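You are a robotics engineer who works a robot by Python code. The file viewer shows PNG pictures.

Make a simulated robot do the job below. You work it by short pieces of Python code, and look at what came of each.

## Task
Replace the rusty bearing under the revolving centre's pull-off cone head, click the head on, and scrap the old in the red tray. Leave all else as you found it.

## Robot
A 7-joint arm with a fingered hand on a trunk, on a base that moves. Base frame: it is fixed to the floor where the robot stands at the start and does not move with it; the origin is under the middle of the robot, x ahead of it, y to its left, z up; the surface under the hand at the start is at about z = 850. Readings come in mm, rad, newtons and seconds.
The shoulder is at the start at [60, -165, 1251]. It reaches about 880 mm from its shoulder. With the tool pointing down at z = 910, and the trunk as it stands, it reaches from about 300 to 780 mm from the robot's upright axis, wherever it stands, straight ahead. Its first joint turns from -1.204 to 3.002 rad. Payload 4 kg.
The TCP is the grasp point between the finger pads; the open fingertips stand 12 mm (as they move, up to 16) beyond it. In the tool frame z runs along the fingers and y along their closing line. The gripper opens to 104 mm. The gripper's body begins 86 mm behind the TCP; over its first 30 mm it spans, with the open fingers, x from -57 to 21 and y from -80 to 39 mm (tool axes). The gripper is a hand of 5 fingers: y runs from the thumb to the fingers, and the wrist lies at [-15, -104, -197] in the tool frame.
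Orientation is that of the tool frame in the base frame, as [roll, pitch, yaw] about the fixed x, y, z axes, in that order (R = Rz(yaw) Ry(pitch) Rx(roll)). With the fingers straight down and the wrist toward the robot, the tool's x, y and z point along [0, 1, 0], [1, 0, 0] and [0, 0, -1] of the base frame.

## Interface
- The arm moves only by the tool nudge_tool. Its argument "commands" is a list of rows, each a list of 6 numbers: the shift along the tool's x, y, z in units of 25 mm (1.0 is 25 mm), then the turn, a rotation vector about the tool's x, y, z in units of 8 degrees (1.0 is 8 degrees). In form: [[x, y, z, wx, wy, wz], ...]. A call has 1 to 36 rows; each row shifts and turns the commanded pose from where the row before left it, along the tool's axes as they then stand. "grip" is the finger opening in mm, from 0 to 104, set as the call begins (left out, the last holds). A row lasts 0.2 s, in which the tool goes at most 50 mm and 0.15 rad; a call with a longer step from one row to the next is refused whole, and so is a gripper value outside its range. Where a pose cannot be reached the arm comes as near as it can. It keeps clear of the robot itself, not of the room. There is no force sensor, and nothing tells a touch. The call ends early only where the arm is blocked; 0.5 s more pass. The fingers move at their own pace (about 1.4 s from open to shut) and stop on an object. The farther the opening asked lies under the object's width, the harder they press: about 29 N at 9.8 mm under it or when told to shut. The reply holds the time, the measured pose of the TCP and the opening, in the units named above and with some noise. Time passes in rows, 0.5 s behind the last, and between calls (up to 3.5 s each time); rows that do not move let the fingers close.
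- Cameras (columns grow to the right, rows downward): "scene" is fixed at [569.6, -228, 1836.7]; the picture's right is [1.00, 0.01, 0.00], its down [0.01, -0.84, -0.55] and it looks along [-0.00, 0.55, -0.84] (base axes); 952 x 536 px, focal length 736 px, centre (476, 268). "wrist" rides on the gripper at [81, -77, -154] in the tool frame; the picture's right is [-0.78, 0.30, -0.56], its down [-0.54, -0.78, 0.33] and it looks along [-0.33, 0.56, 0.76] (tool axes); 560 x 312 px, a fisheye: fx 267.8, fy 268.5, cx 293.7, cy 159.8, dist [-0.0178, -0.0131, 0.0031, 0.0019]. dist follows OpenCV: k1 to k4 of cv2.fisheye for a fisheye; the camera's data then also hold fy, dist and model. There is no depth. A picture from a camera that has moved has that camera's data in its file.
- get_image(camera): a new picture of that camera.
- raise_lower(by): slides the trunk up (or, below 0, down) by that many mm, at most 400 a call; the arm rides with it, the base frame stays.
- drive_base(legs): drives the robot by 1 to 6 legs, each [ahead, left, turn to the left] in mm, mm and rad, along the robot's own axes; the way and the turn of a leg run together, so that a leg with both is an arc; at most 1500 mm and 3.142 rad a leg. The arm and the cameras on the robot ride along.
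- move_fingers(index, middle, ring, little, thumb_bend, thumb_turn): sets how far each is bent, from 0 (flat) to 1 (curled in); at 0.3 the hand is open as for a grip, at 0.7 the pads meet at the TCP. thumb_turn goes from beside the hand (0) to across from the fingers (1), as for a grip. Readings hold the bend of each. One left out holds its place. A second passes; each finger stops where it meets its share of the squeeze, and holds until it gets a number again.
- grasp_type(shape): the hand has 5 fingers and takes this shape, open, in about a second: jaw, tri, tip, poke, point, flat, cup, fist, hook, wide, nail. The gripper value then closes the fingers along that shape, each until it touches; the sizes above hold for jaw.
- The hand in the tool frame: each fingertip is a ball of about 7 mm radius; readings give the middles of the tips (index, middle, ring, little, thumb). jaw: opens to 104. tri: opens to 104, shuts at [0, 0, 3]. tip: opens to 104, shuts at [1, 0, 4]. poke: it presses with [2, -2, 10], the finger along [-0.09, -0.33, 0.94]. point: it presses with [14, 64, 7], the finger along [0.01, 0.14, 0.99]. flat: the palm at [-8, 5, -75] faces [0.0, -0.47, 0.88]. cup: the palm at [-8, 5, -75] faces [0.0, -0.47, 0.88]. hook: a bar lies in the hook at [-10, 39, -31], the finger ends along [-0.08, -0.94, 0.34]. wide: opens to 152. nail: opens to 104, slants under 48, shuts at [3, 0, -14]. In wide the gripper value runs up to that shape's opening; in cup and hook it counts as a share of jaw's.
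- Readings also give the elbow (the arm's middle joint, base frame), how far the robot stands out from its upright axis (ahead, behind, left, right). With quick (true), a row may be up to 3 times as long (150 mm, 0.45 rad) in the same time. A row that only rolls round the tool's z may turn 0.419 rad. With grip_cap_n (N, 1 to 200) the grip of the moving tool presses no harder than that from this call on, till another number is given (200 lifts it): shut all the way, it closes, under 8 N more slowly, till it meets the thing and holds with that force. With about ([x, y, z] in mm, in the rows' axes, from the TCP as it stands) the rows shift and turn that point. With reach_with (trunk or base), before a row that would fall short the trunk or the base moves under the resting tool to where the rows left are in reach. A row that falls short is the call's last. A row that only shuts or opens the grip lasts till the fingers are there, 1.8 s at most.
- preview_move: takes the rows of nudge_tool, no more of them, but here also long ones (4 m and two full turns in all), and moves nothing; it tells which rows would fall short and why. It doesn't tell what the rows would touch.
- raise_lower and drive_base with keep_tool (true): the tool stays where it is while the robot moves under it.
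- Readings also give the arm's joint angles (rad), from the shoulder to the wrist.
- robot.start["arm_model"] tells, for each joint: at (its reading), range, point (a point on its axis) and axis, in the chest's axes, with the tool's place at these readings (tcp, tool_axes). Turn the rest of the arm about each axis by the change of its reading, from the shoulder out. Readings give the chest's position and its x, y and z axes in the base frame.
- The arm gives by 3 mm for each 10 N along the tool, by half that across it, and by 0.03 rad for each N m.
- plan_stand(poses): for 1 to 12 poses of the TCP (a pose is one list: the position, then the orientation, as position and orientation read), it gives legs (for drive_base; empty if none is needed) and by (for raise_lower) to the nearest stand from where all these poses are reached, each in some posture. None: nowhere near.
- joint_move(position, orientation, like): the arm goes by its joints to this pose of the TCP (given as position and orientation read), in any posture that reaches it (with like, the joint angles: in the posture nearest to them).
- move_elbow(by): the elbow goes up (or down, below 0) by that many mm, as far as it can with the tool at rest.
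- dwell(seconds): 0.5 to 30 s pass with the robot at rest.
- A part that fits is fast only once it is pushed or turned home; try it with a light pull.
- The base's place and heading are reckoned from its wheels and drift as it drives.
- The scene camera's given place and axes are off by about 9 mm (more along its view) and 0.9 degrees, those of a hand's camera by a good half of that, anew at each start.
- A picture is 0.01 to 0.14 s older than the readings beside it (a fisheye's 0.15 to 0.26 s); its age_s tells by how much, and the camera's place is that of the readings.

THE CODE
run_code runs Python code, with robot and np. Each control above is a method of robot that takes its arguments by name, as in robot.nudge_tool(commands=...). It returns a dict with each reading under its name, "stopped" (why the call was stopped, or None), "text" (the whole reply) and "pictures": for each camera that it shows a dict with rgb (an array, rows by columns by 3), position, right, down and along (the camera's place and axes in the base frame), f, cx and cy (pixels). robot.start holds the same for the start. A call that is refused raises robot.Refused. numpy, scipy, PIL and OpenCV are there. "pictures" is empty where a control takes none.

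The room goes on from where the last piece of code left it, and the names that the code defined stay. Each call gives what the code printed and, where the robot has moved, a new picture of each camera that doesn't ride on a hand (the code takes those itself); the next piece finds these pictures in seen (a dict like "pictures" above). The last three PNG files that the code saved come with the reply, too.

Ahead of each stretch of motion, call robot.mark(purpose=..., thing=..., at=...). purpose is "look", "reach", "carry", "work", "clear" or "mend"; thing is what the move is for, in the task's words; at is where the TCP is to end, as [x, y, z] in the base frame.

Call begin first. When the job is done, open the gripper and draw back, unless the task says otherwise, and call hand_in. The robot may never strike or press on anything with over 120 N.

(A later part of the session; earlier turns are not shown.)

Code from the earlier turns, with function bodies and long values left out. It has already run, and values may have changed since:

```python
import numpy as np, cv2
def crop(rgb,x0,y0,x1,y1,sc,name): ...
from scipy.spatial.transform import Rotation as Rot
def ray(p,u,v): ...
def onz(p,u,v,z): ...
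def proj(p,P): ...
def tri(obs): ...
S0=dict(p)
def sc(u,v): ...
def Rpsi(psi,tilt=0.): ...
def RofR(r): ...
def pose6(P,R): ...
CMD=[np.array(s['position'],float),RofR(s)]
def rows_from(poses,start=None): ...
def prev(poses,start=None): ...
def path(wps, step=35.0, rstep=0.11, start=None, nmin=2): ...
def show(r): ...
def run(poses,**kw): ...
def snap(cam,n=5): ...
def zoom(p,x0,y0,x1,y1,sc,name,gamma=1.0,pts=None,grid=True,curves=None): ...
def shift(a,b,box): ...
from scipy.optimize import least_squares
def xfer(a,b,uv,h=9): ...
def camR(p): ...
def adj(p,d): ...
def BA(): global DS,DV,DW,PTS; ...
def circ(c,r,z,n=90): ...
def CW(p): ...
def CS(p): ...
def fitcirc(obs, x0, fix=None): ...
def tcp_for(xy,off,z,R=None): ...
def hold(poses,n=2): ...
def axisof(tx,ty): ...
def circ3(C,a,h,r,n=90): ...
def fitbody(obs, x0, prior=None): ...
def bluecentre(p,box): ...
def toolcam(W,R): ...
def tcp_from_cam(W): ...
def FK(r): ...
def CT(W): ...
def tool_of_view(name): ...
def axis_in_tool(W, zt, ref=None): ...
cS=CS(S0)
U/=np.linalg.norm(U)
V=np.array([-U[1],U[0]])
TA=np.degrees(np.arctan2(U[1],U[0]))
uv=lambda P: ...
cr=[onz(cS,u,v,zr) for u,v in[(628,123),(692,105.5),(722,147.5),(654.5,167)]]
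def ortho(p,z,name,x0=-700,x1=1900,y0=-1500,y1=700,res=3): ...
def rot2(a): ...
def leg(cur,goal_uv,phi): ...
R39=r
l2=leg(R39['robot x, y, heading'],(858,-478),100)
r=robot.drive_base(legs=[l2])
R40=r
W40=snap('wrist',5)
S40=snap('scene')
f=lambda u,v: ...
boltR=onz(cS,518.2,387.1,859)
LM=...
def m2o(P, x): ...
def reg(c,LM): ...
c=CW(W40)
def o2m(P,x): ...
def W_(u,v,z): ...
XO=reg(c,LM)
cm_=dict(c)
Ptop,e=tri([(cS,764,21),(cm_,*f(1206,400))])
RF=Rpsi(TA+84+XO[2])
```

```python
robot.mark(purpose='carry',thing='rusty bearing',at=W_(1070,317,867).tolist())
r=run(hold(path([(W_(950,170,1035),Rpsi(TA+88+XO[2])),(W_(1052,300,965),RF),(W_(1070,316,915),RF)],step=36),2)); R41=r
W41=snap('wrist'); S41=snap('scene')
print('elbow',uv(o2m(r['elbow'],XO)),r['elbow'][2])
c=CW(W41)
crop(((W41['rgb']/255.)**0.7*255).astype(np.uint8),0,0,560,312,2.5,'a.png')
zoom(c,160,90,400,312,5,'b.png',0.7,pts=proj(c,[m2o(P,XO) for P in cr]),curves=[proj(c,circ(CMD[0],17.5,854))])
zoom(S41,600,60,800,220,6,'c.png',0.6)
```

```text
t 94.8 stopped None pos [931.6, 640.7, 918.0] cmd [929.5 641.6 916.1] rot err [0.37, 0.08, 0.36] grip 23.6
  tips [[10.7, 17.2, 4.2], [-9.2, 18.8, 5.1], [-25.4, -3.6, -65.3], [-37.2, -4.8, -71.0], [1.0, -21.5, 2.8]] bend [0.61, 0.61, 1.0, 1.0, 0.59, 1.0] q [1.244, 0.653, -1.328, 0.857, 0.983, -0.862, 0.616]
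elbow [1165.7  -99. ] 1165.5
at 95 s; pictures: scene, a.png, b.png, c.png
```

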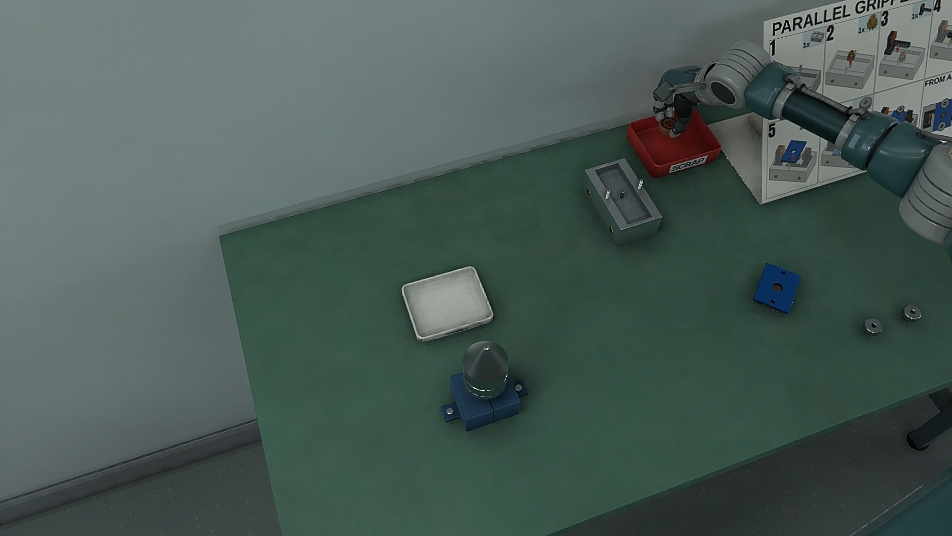

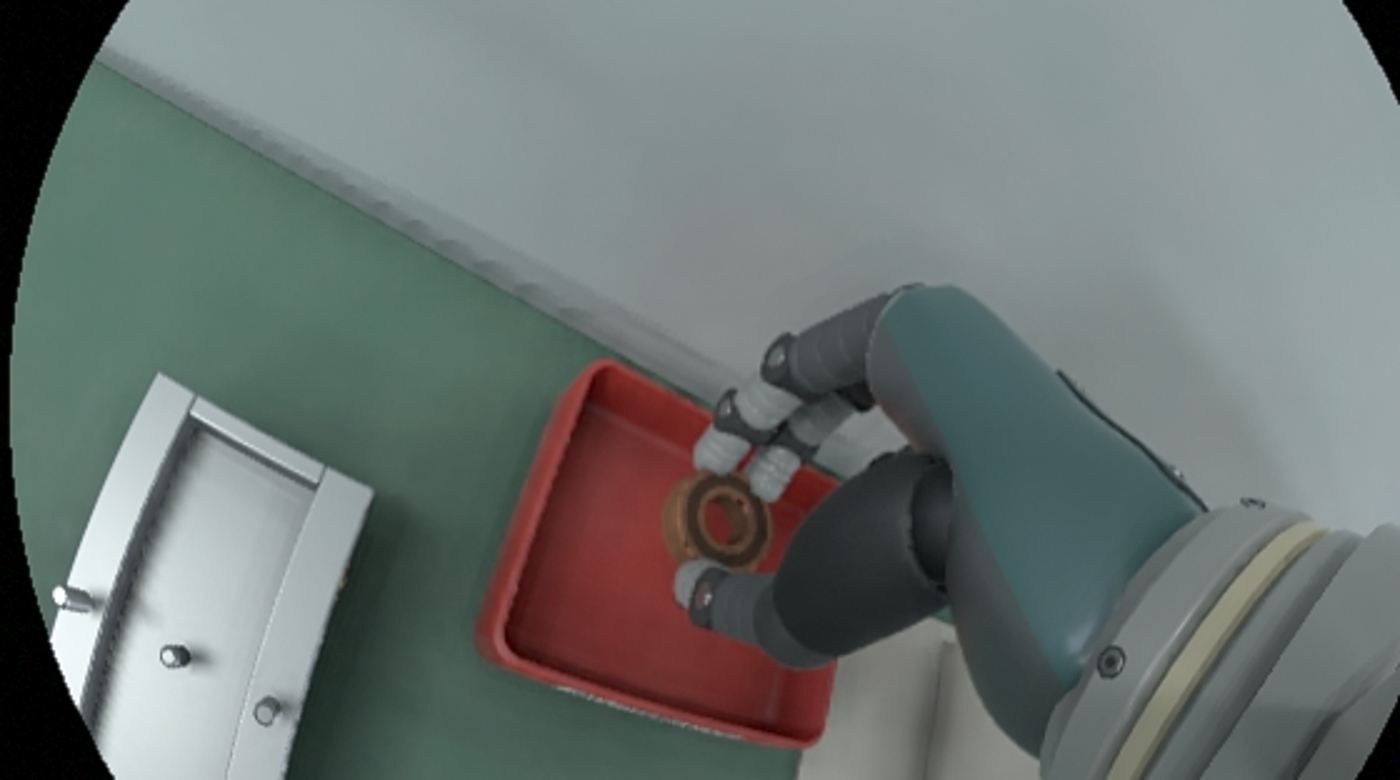

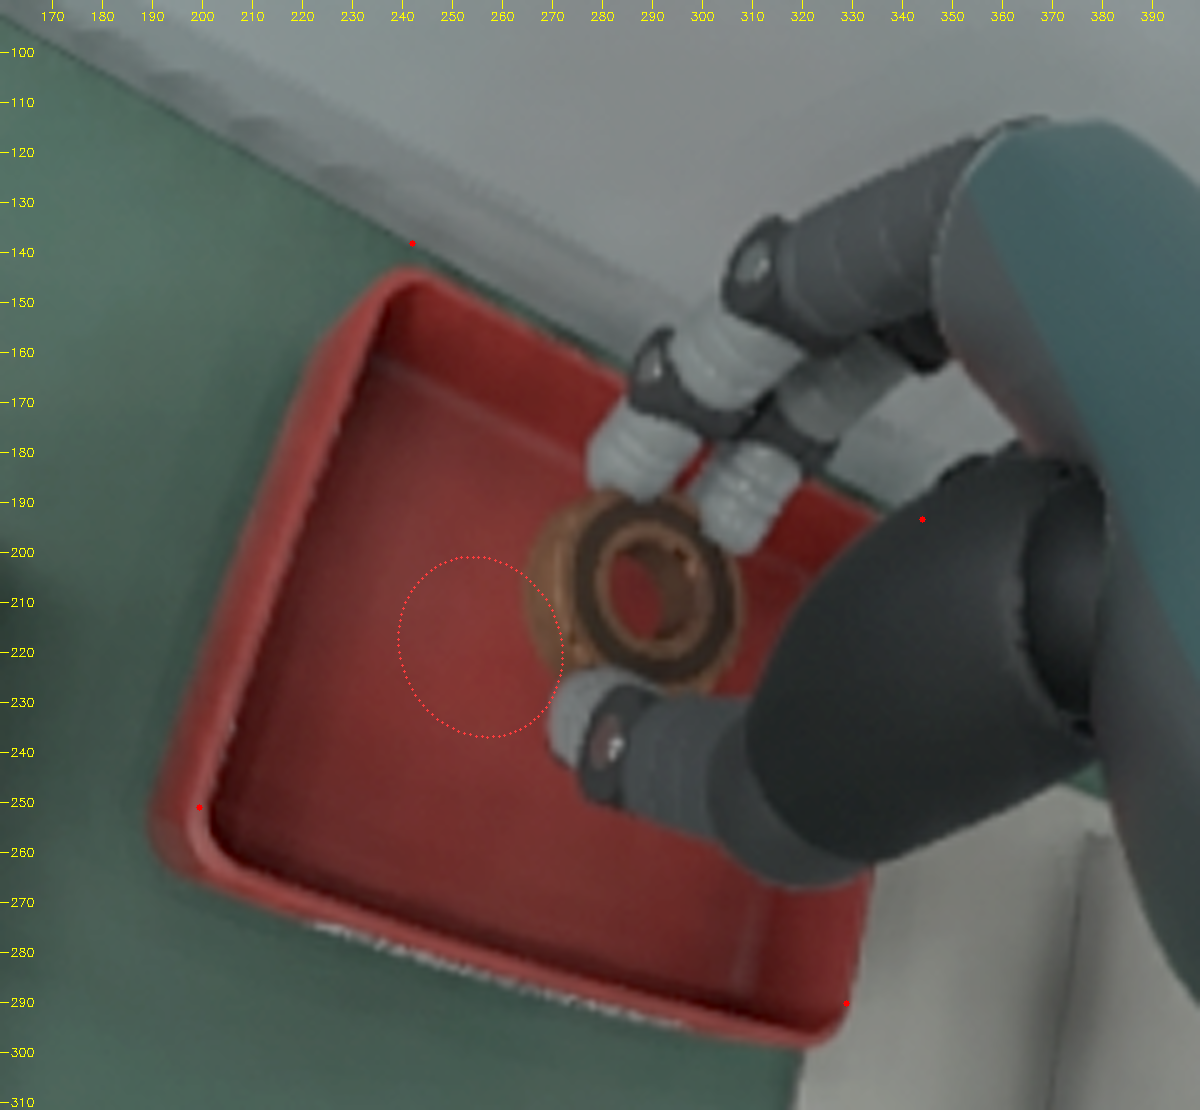

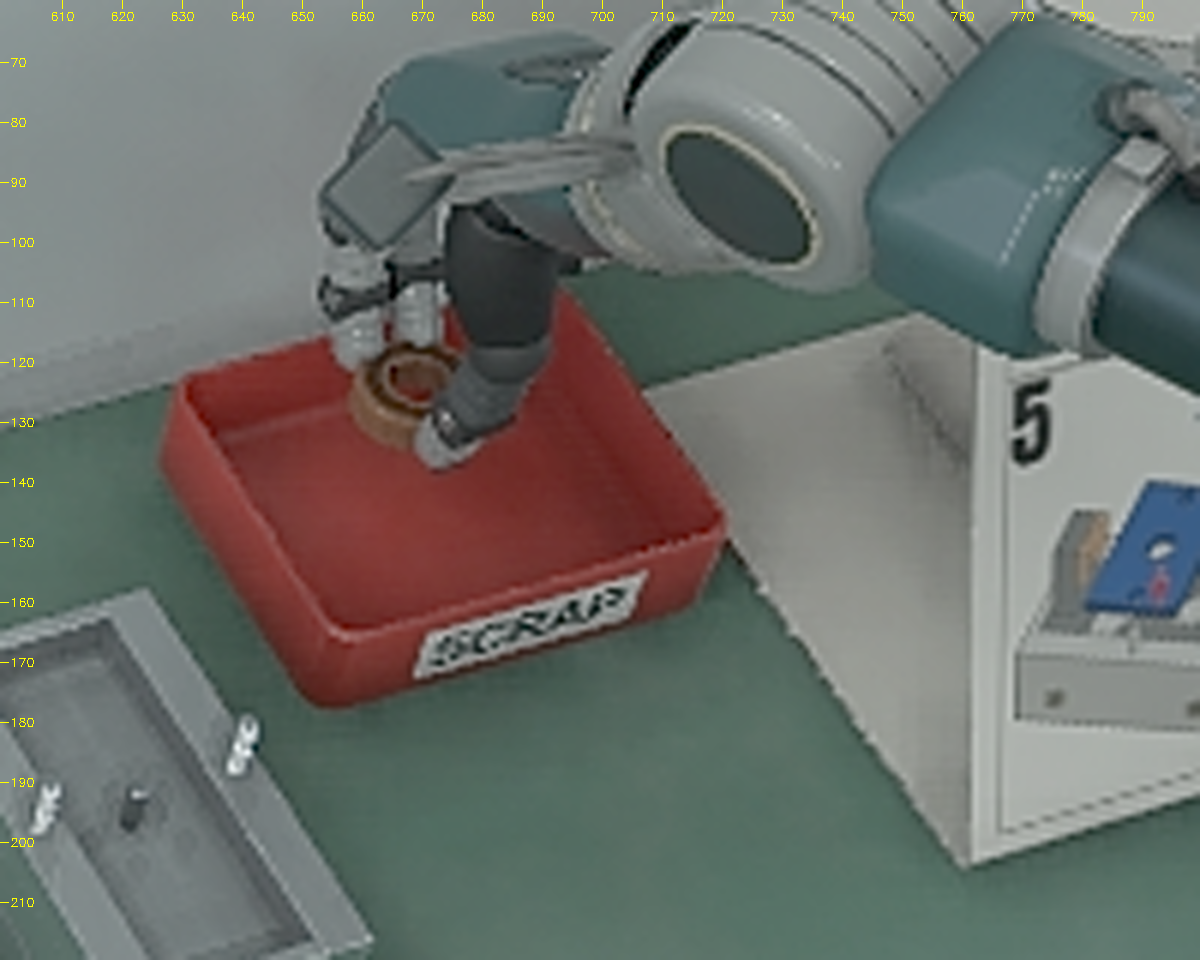

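```python
for nm,ob in dict(nl=[(cS,654.5,166.3),(cm2:=None,199.5,260)]).items(): pass
cm_=dict(c); cm_['position']=o2m(c['position'],XO)
for k_ in('right','down','along'): cm_[k_]=np.r_[rot2(-XO[2])@c[k_][:2],c[k_][2]]
for a_,b_ in[((655,166),(200.5,260.5)),((630,123.5),(241,144.5)),((720,146.5),(326,296.5))]:
    P,e=tri([(cS,*a_),(cm_,*b_)]); print(uv(P),P[2].round(1),e)
ct=CT(W41); zt=918-886
far=onz(ct,270,159,zt); near=onz(ct,265,283,zt); print(far,near)
dv=((RF@far)[:2]@(rot2(XO[2])@V)+(RF@near)[:2]@(rot2(XO[2])@V))/2; print('middle is at v',dv)
Gd=CMD[0]+np.r_[rot2(XO[2])@V*dv,0]; Gd[2]=865.0
ps=path([(Gd+[0,0,22],RF),(Gd+[0,0,5],RF)],step=14)+[(Gd+[0,0,1.5],RF),(Gd,RF)]
pv=prev(ps)
if 'every row' in pv['text'] and abs(dv)<15:
    r=run(hold(ps,1)); W42=snap('wrist')
    robot.mark(purpose='clear',thing='rusty bearing',at=(Gd+[0,0,90]).tolist())
    r=run([(Gd,RF)]*3,grip=46); W43=snap('wrist')
    zoom(W43,190,110,400,312,5,'a.png',0.7)
```

```text
[1019.8  258.3] 888.5 [2.5, 2.5]
[1022.9  362.8] 885.1 [1.3, 1.3]
[1138.3  257.3] 893.3 [0.9, 0.9]
[20.  45.7 32. ] [-16.2 -57.8  32. ]
middle is at v -5.846899798654718
every row is in reach
fingertips at the last pose, as now bent (base frame): [[919.0, 651.0, 863.0], [937.0, 656.0, 863.0], [957.0, 637.0, 933.0], [969.0, 639.0, 938.0], [936.0, 614.0, 864.0]]
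t 96.7 stopped None pos [931.0, 635.0, 867.6] cmd [931.3 636.1 865. ] rot err [0.37, 0.08, 0.47] grip 23.6
  tips [[10.7, 17.2, 4.2], [-9.2, 18.8, 5.1], [-25.4, -3.6, -65.3], [-37.2, -4.8, -71.0], [1.0, -21.5, 2.8]] bend [0.61, 0.61, 1.0, 1.0, 0.59, 1.0] q [1.176, 0.609, -1.356, 0.778, 0.974, -0.759, 0.63]
t 98.6 stopped None pos [931.1, 635.0, 867.7] cmd [931.3 636.1 865. ] rot err [0.37, 0.08, 0.36] grip 44.9
  tips [[8.7, 29.3, 4.0], [-9.2, 29.8, 3.2], [-25.5, -7.5, -56.1], [-35.6, -7.4, -61.9], [-0.3, -31.0, 3.1]] bend [0.52, 0.52, 0.95, 0.96, 0.52, 1.0] q [1.176, 0.609, -1.356, 0.778, 0.974, -0.759, 0.63]
at 99 s; pictures: scene, a.png
```

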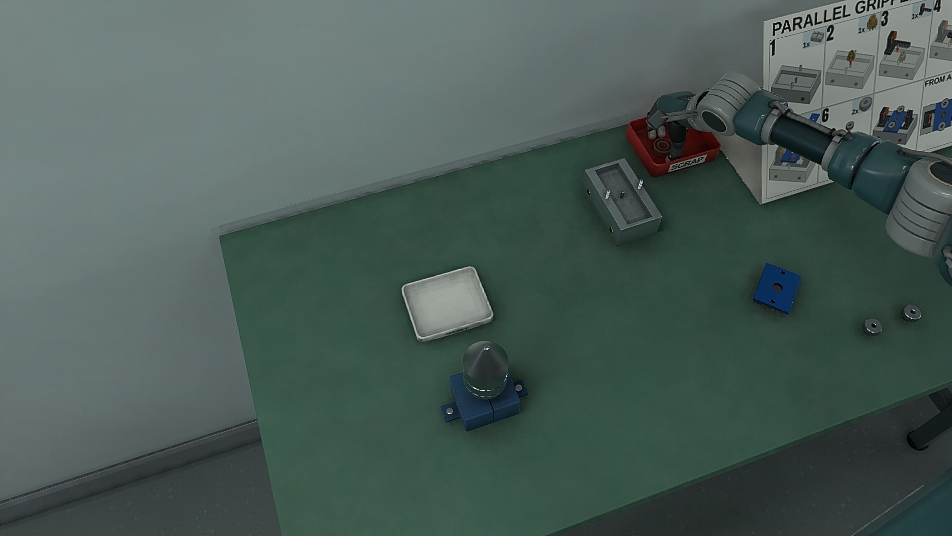

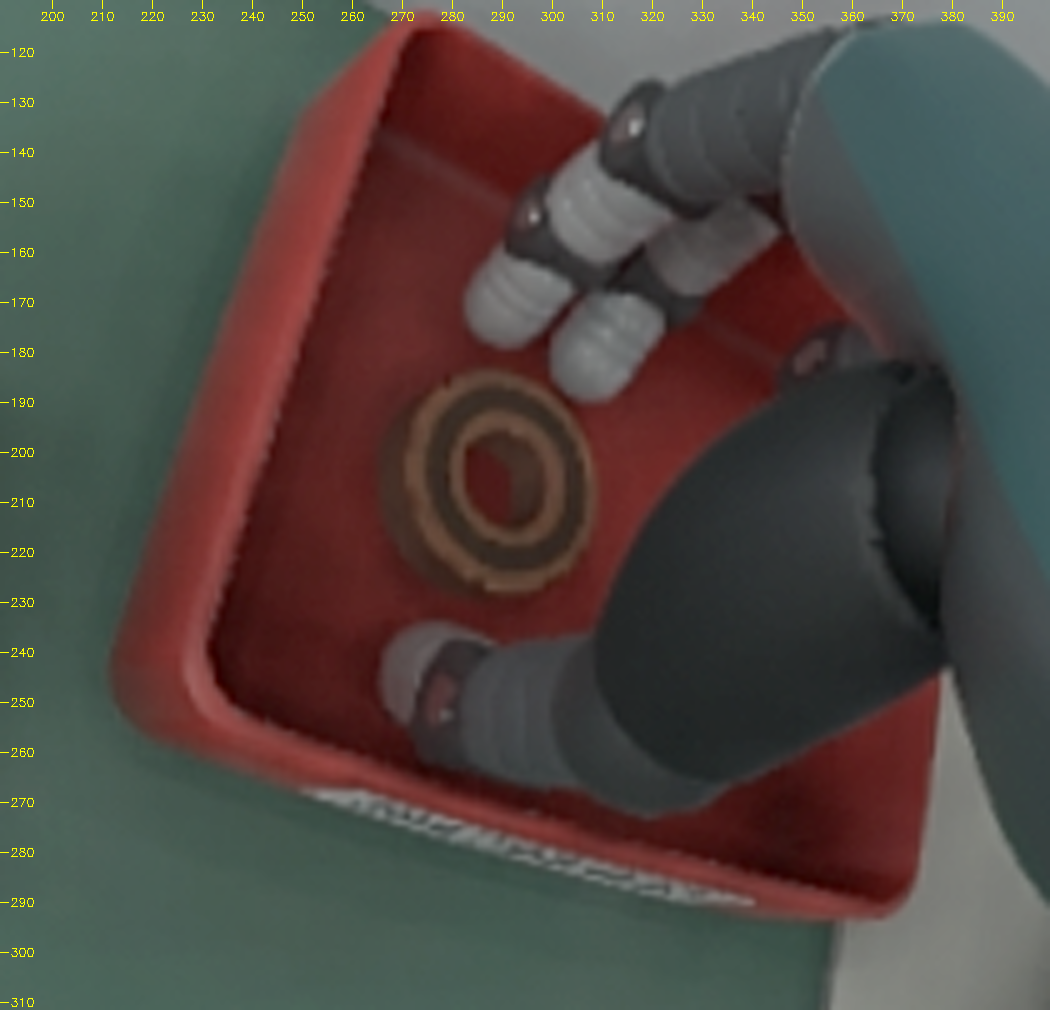

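```python
End=W_(975,70,1080)
robot.mark(purpose='clear',thing='rusty bearing',at=End.tolist())
r=run(path([(Gd+[0,0,42],RF),(W_(1058,280,950),RF)],step=25))
r=run(hold(path([(End,RF)],step=40),1),grip=104)
SF=snap('scene',6); WF=snap('wrist')
for nm,box in dict(head=(466,338,506,375),block=(438,395,530,435),tray=(398,262,430,345),red=(622,102,725,180),corner=(205,222,245,260),housing=(582,155,665,245),poster=(755,10,900,100),plate=(748,258,806,318),knobs=(858,300,925,340)).items():
    try: print(nm,shift(S0,SF,box))
    except Exception as e: print(nm,'hidden')
zoom(SF,390,80,790,440,3,'a.png',0.7,grid=False)
crop(((WF['rgb']/255.)**0.7*255).astype(np.uint8),0,0,560,312,2.5,'b.png')
```

```text
t 100.3 stopped None pos [929.3, 604.0, 953.4] cmd [929.3 603.7 951.1] rot err [0.37, 0.08, 0.36] grip 44.8
  tips [[8.7, 29.3, 4.0], [-9.2, 29.8, 3.2], [-25.5, -7.5, -56.1], [-35.9, -7.6, -61.0], [-0.3, -31.0, 3.1]] bend [0.52, 0.53, 0.95, 0.96, 0.53, 1.0] q [1.272, 0.777, -1.354, 1.148, 0.927, -0.979, 0.784]
t 102.6 stopped None pos [917.5, 377.8, 1081.3] cmd [ 915.9  378.3 1081.1] rot err [0.18, -0.14, 0.13] grip 95.4
  tips [[9.2, 57.3, 3.2], [-8.7, 58.5, 3.3], [-25.5, -7.5, -56.1], [-35.9, -7.6, -61.0], [0.1, -58.7, 1.0]] bend [0.31, 0.3, 0.95, 0.96, 0.34, 0.97] q [1.408, 1.03, -1.292, 2.112, 0.939, -1.567, 1.29]
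head [-0.029999999329447746, 0.0]
block [0.03999999910593033, 0.019999999552965164]
tray [0.23000000417232513, -0.1599999964237213]
red [-0.7099999785423279, -1.0299999713897705]
corner [0.03999999910593033, -0.0]
housing [-0.05999999865889549, -0.03999999910593033]
poster [-0.029999999329447746, -0.009999999776482582]
plate [-0.03999999910593033, 0.009999999776482582]
knobs [0.009999999776482582, -0.07000000029802322]
at 105 s; pictures: scene, a.png, b.png
```

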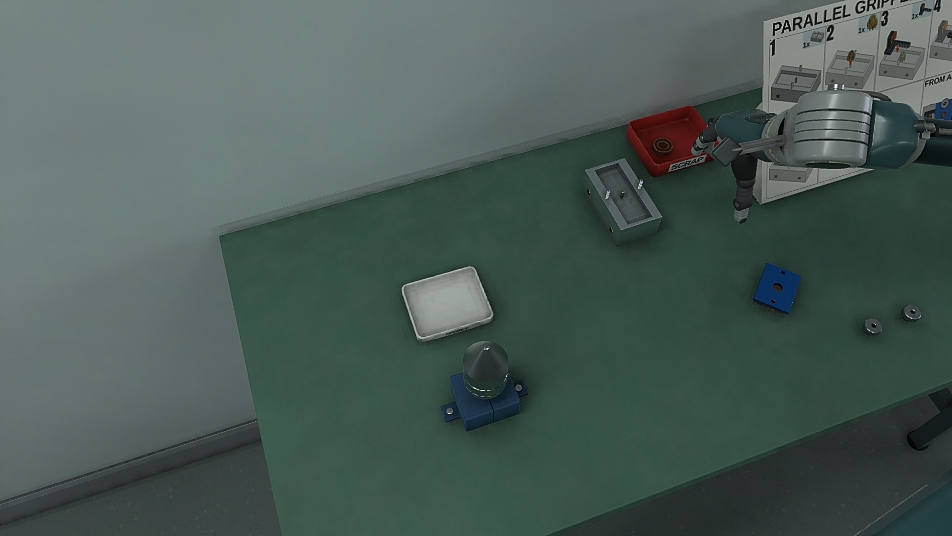

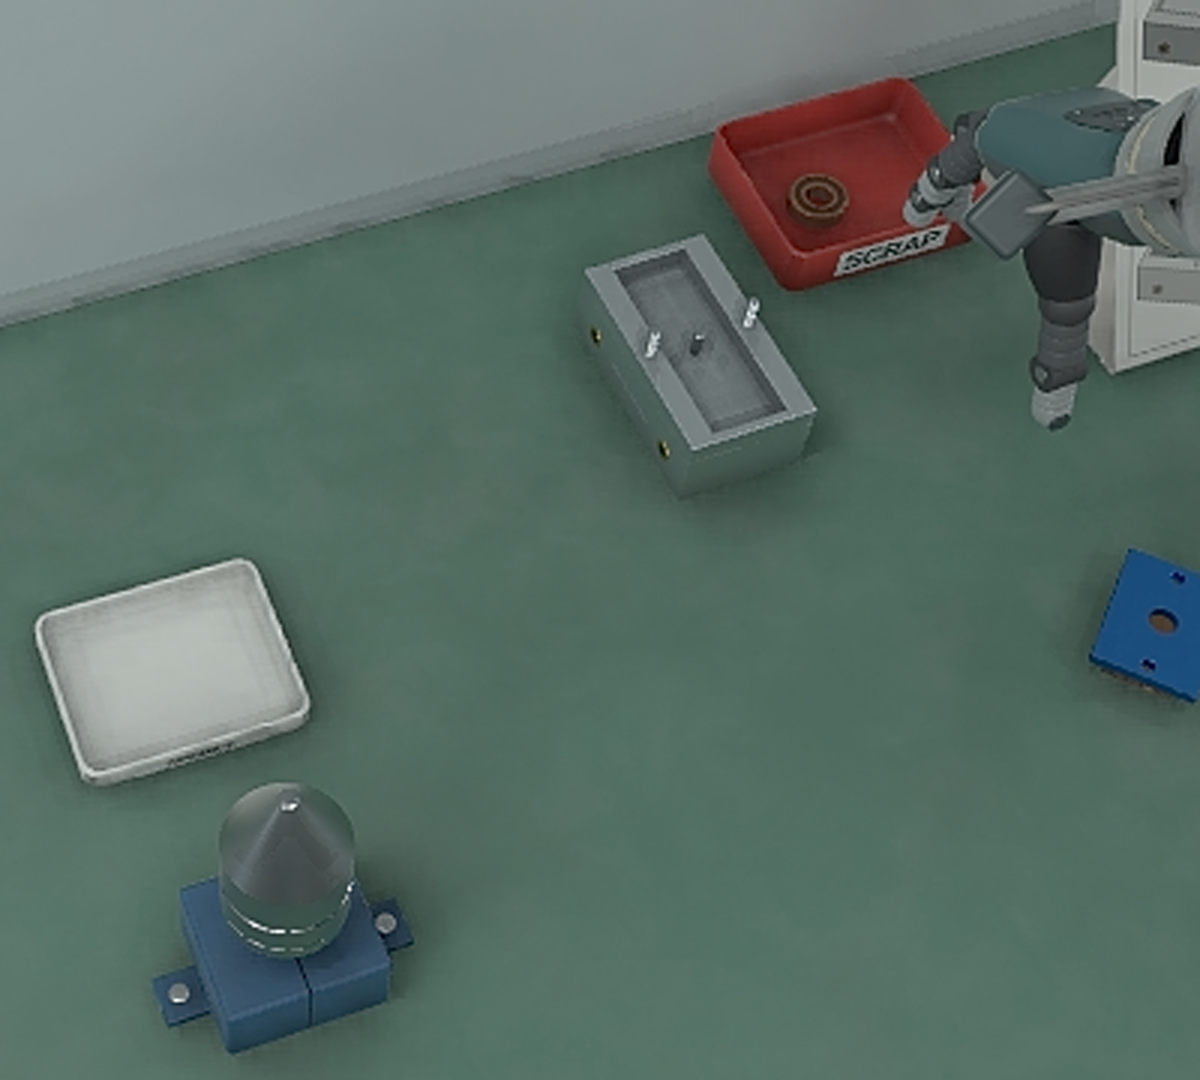

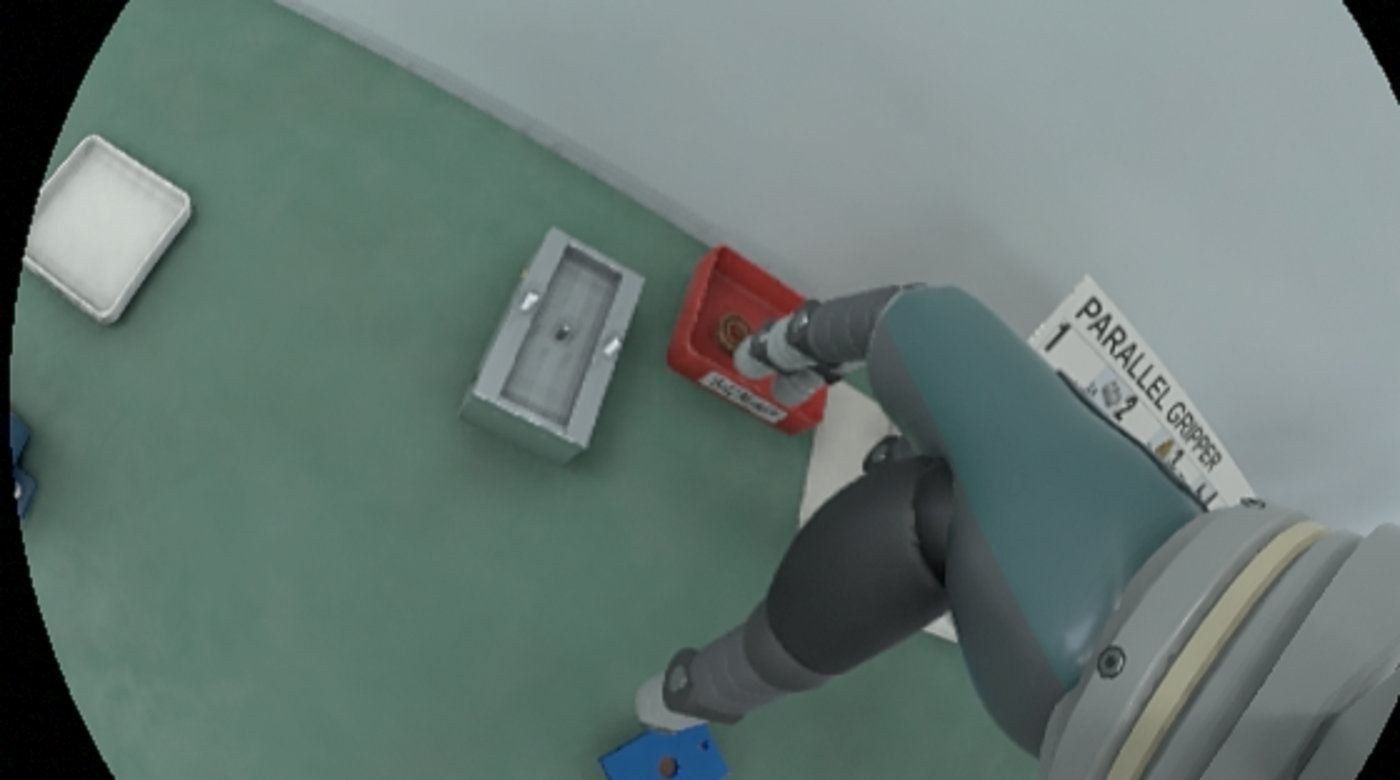

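```python
for nm,box in dict(left=(622,116,648,150),front=(642,160,690,181),back=(670,102,700,122)).items(): print(nm,shift(S0,SF,box),'before laying in',shift(S0,S40,box))
```

```text
left [-0.6499999761581421, -0.9300000071525574] before laying in [-0.14000000059604645, 0.009999999776482582]
front [-0.7799999713897705, -1.100000023841858] before laying in [-0.0, -0.009999999776482582]
back [-0.6299999952316284, -0.6100000143051147] before laying in [-0.15000000596046448, 0.029999999329447746]
at 105 s; pictures: none, as the robot has not moved
```

Request:
hand_in()

```text
Handed in.
```

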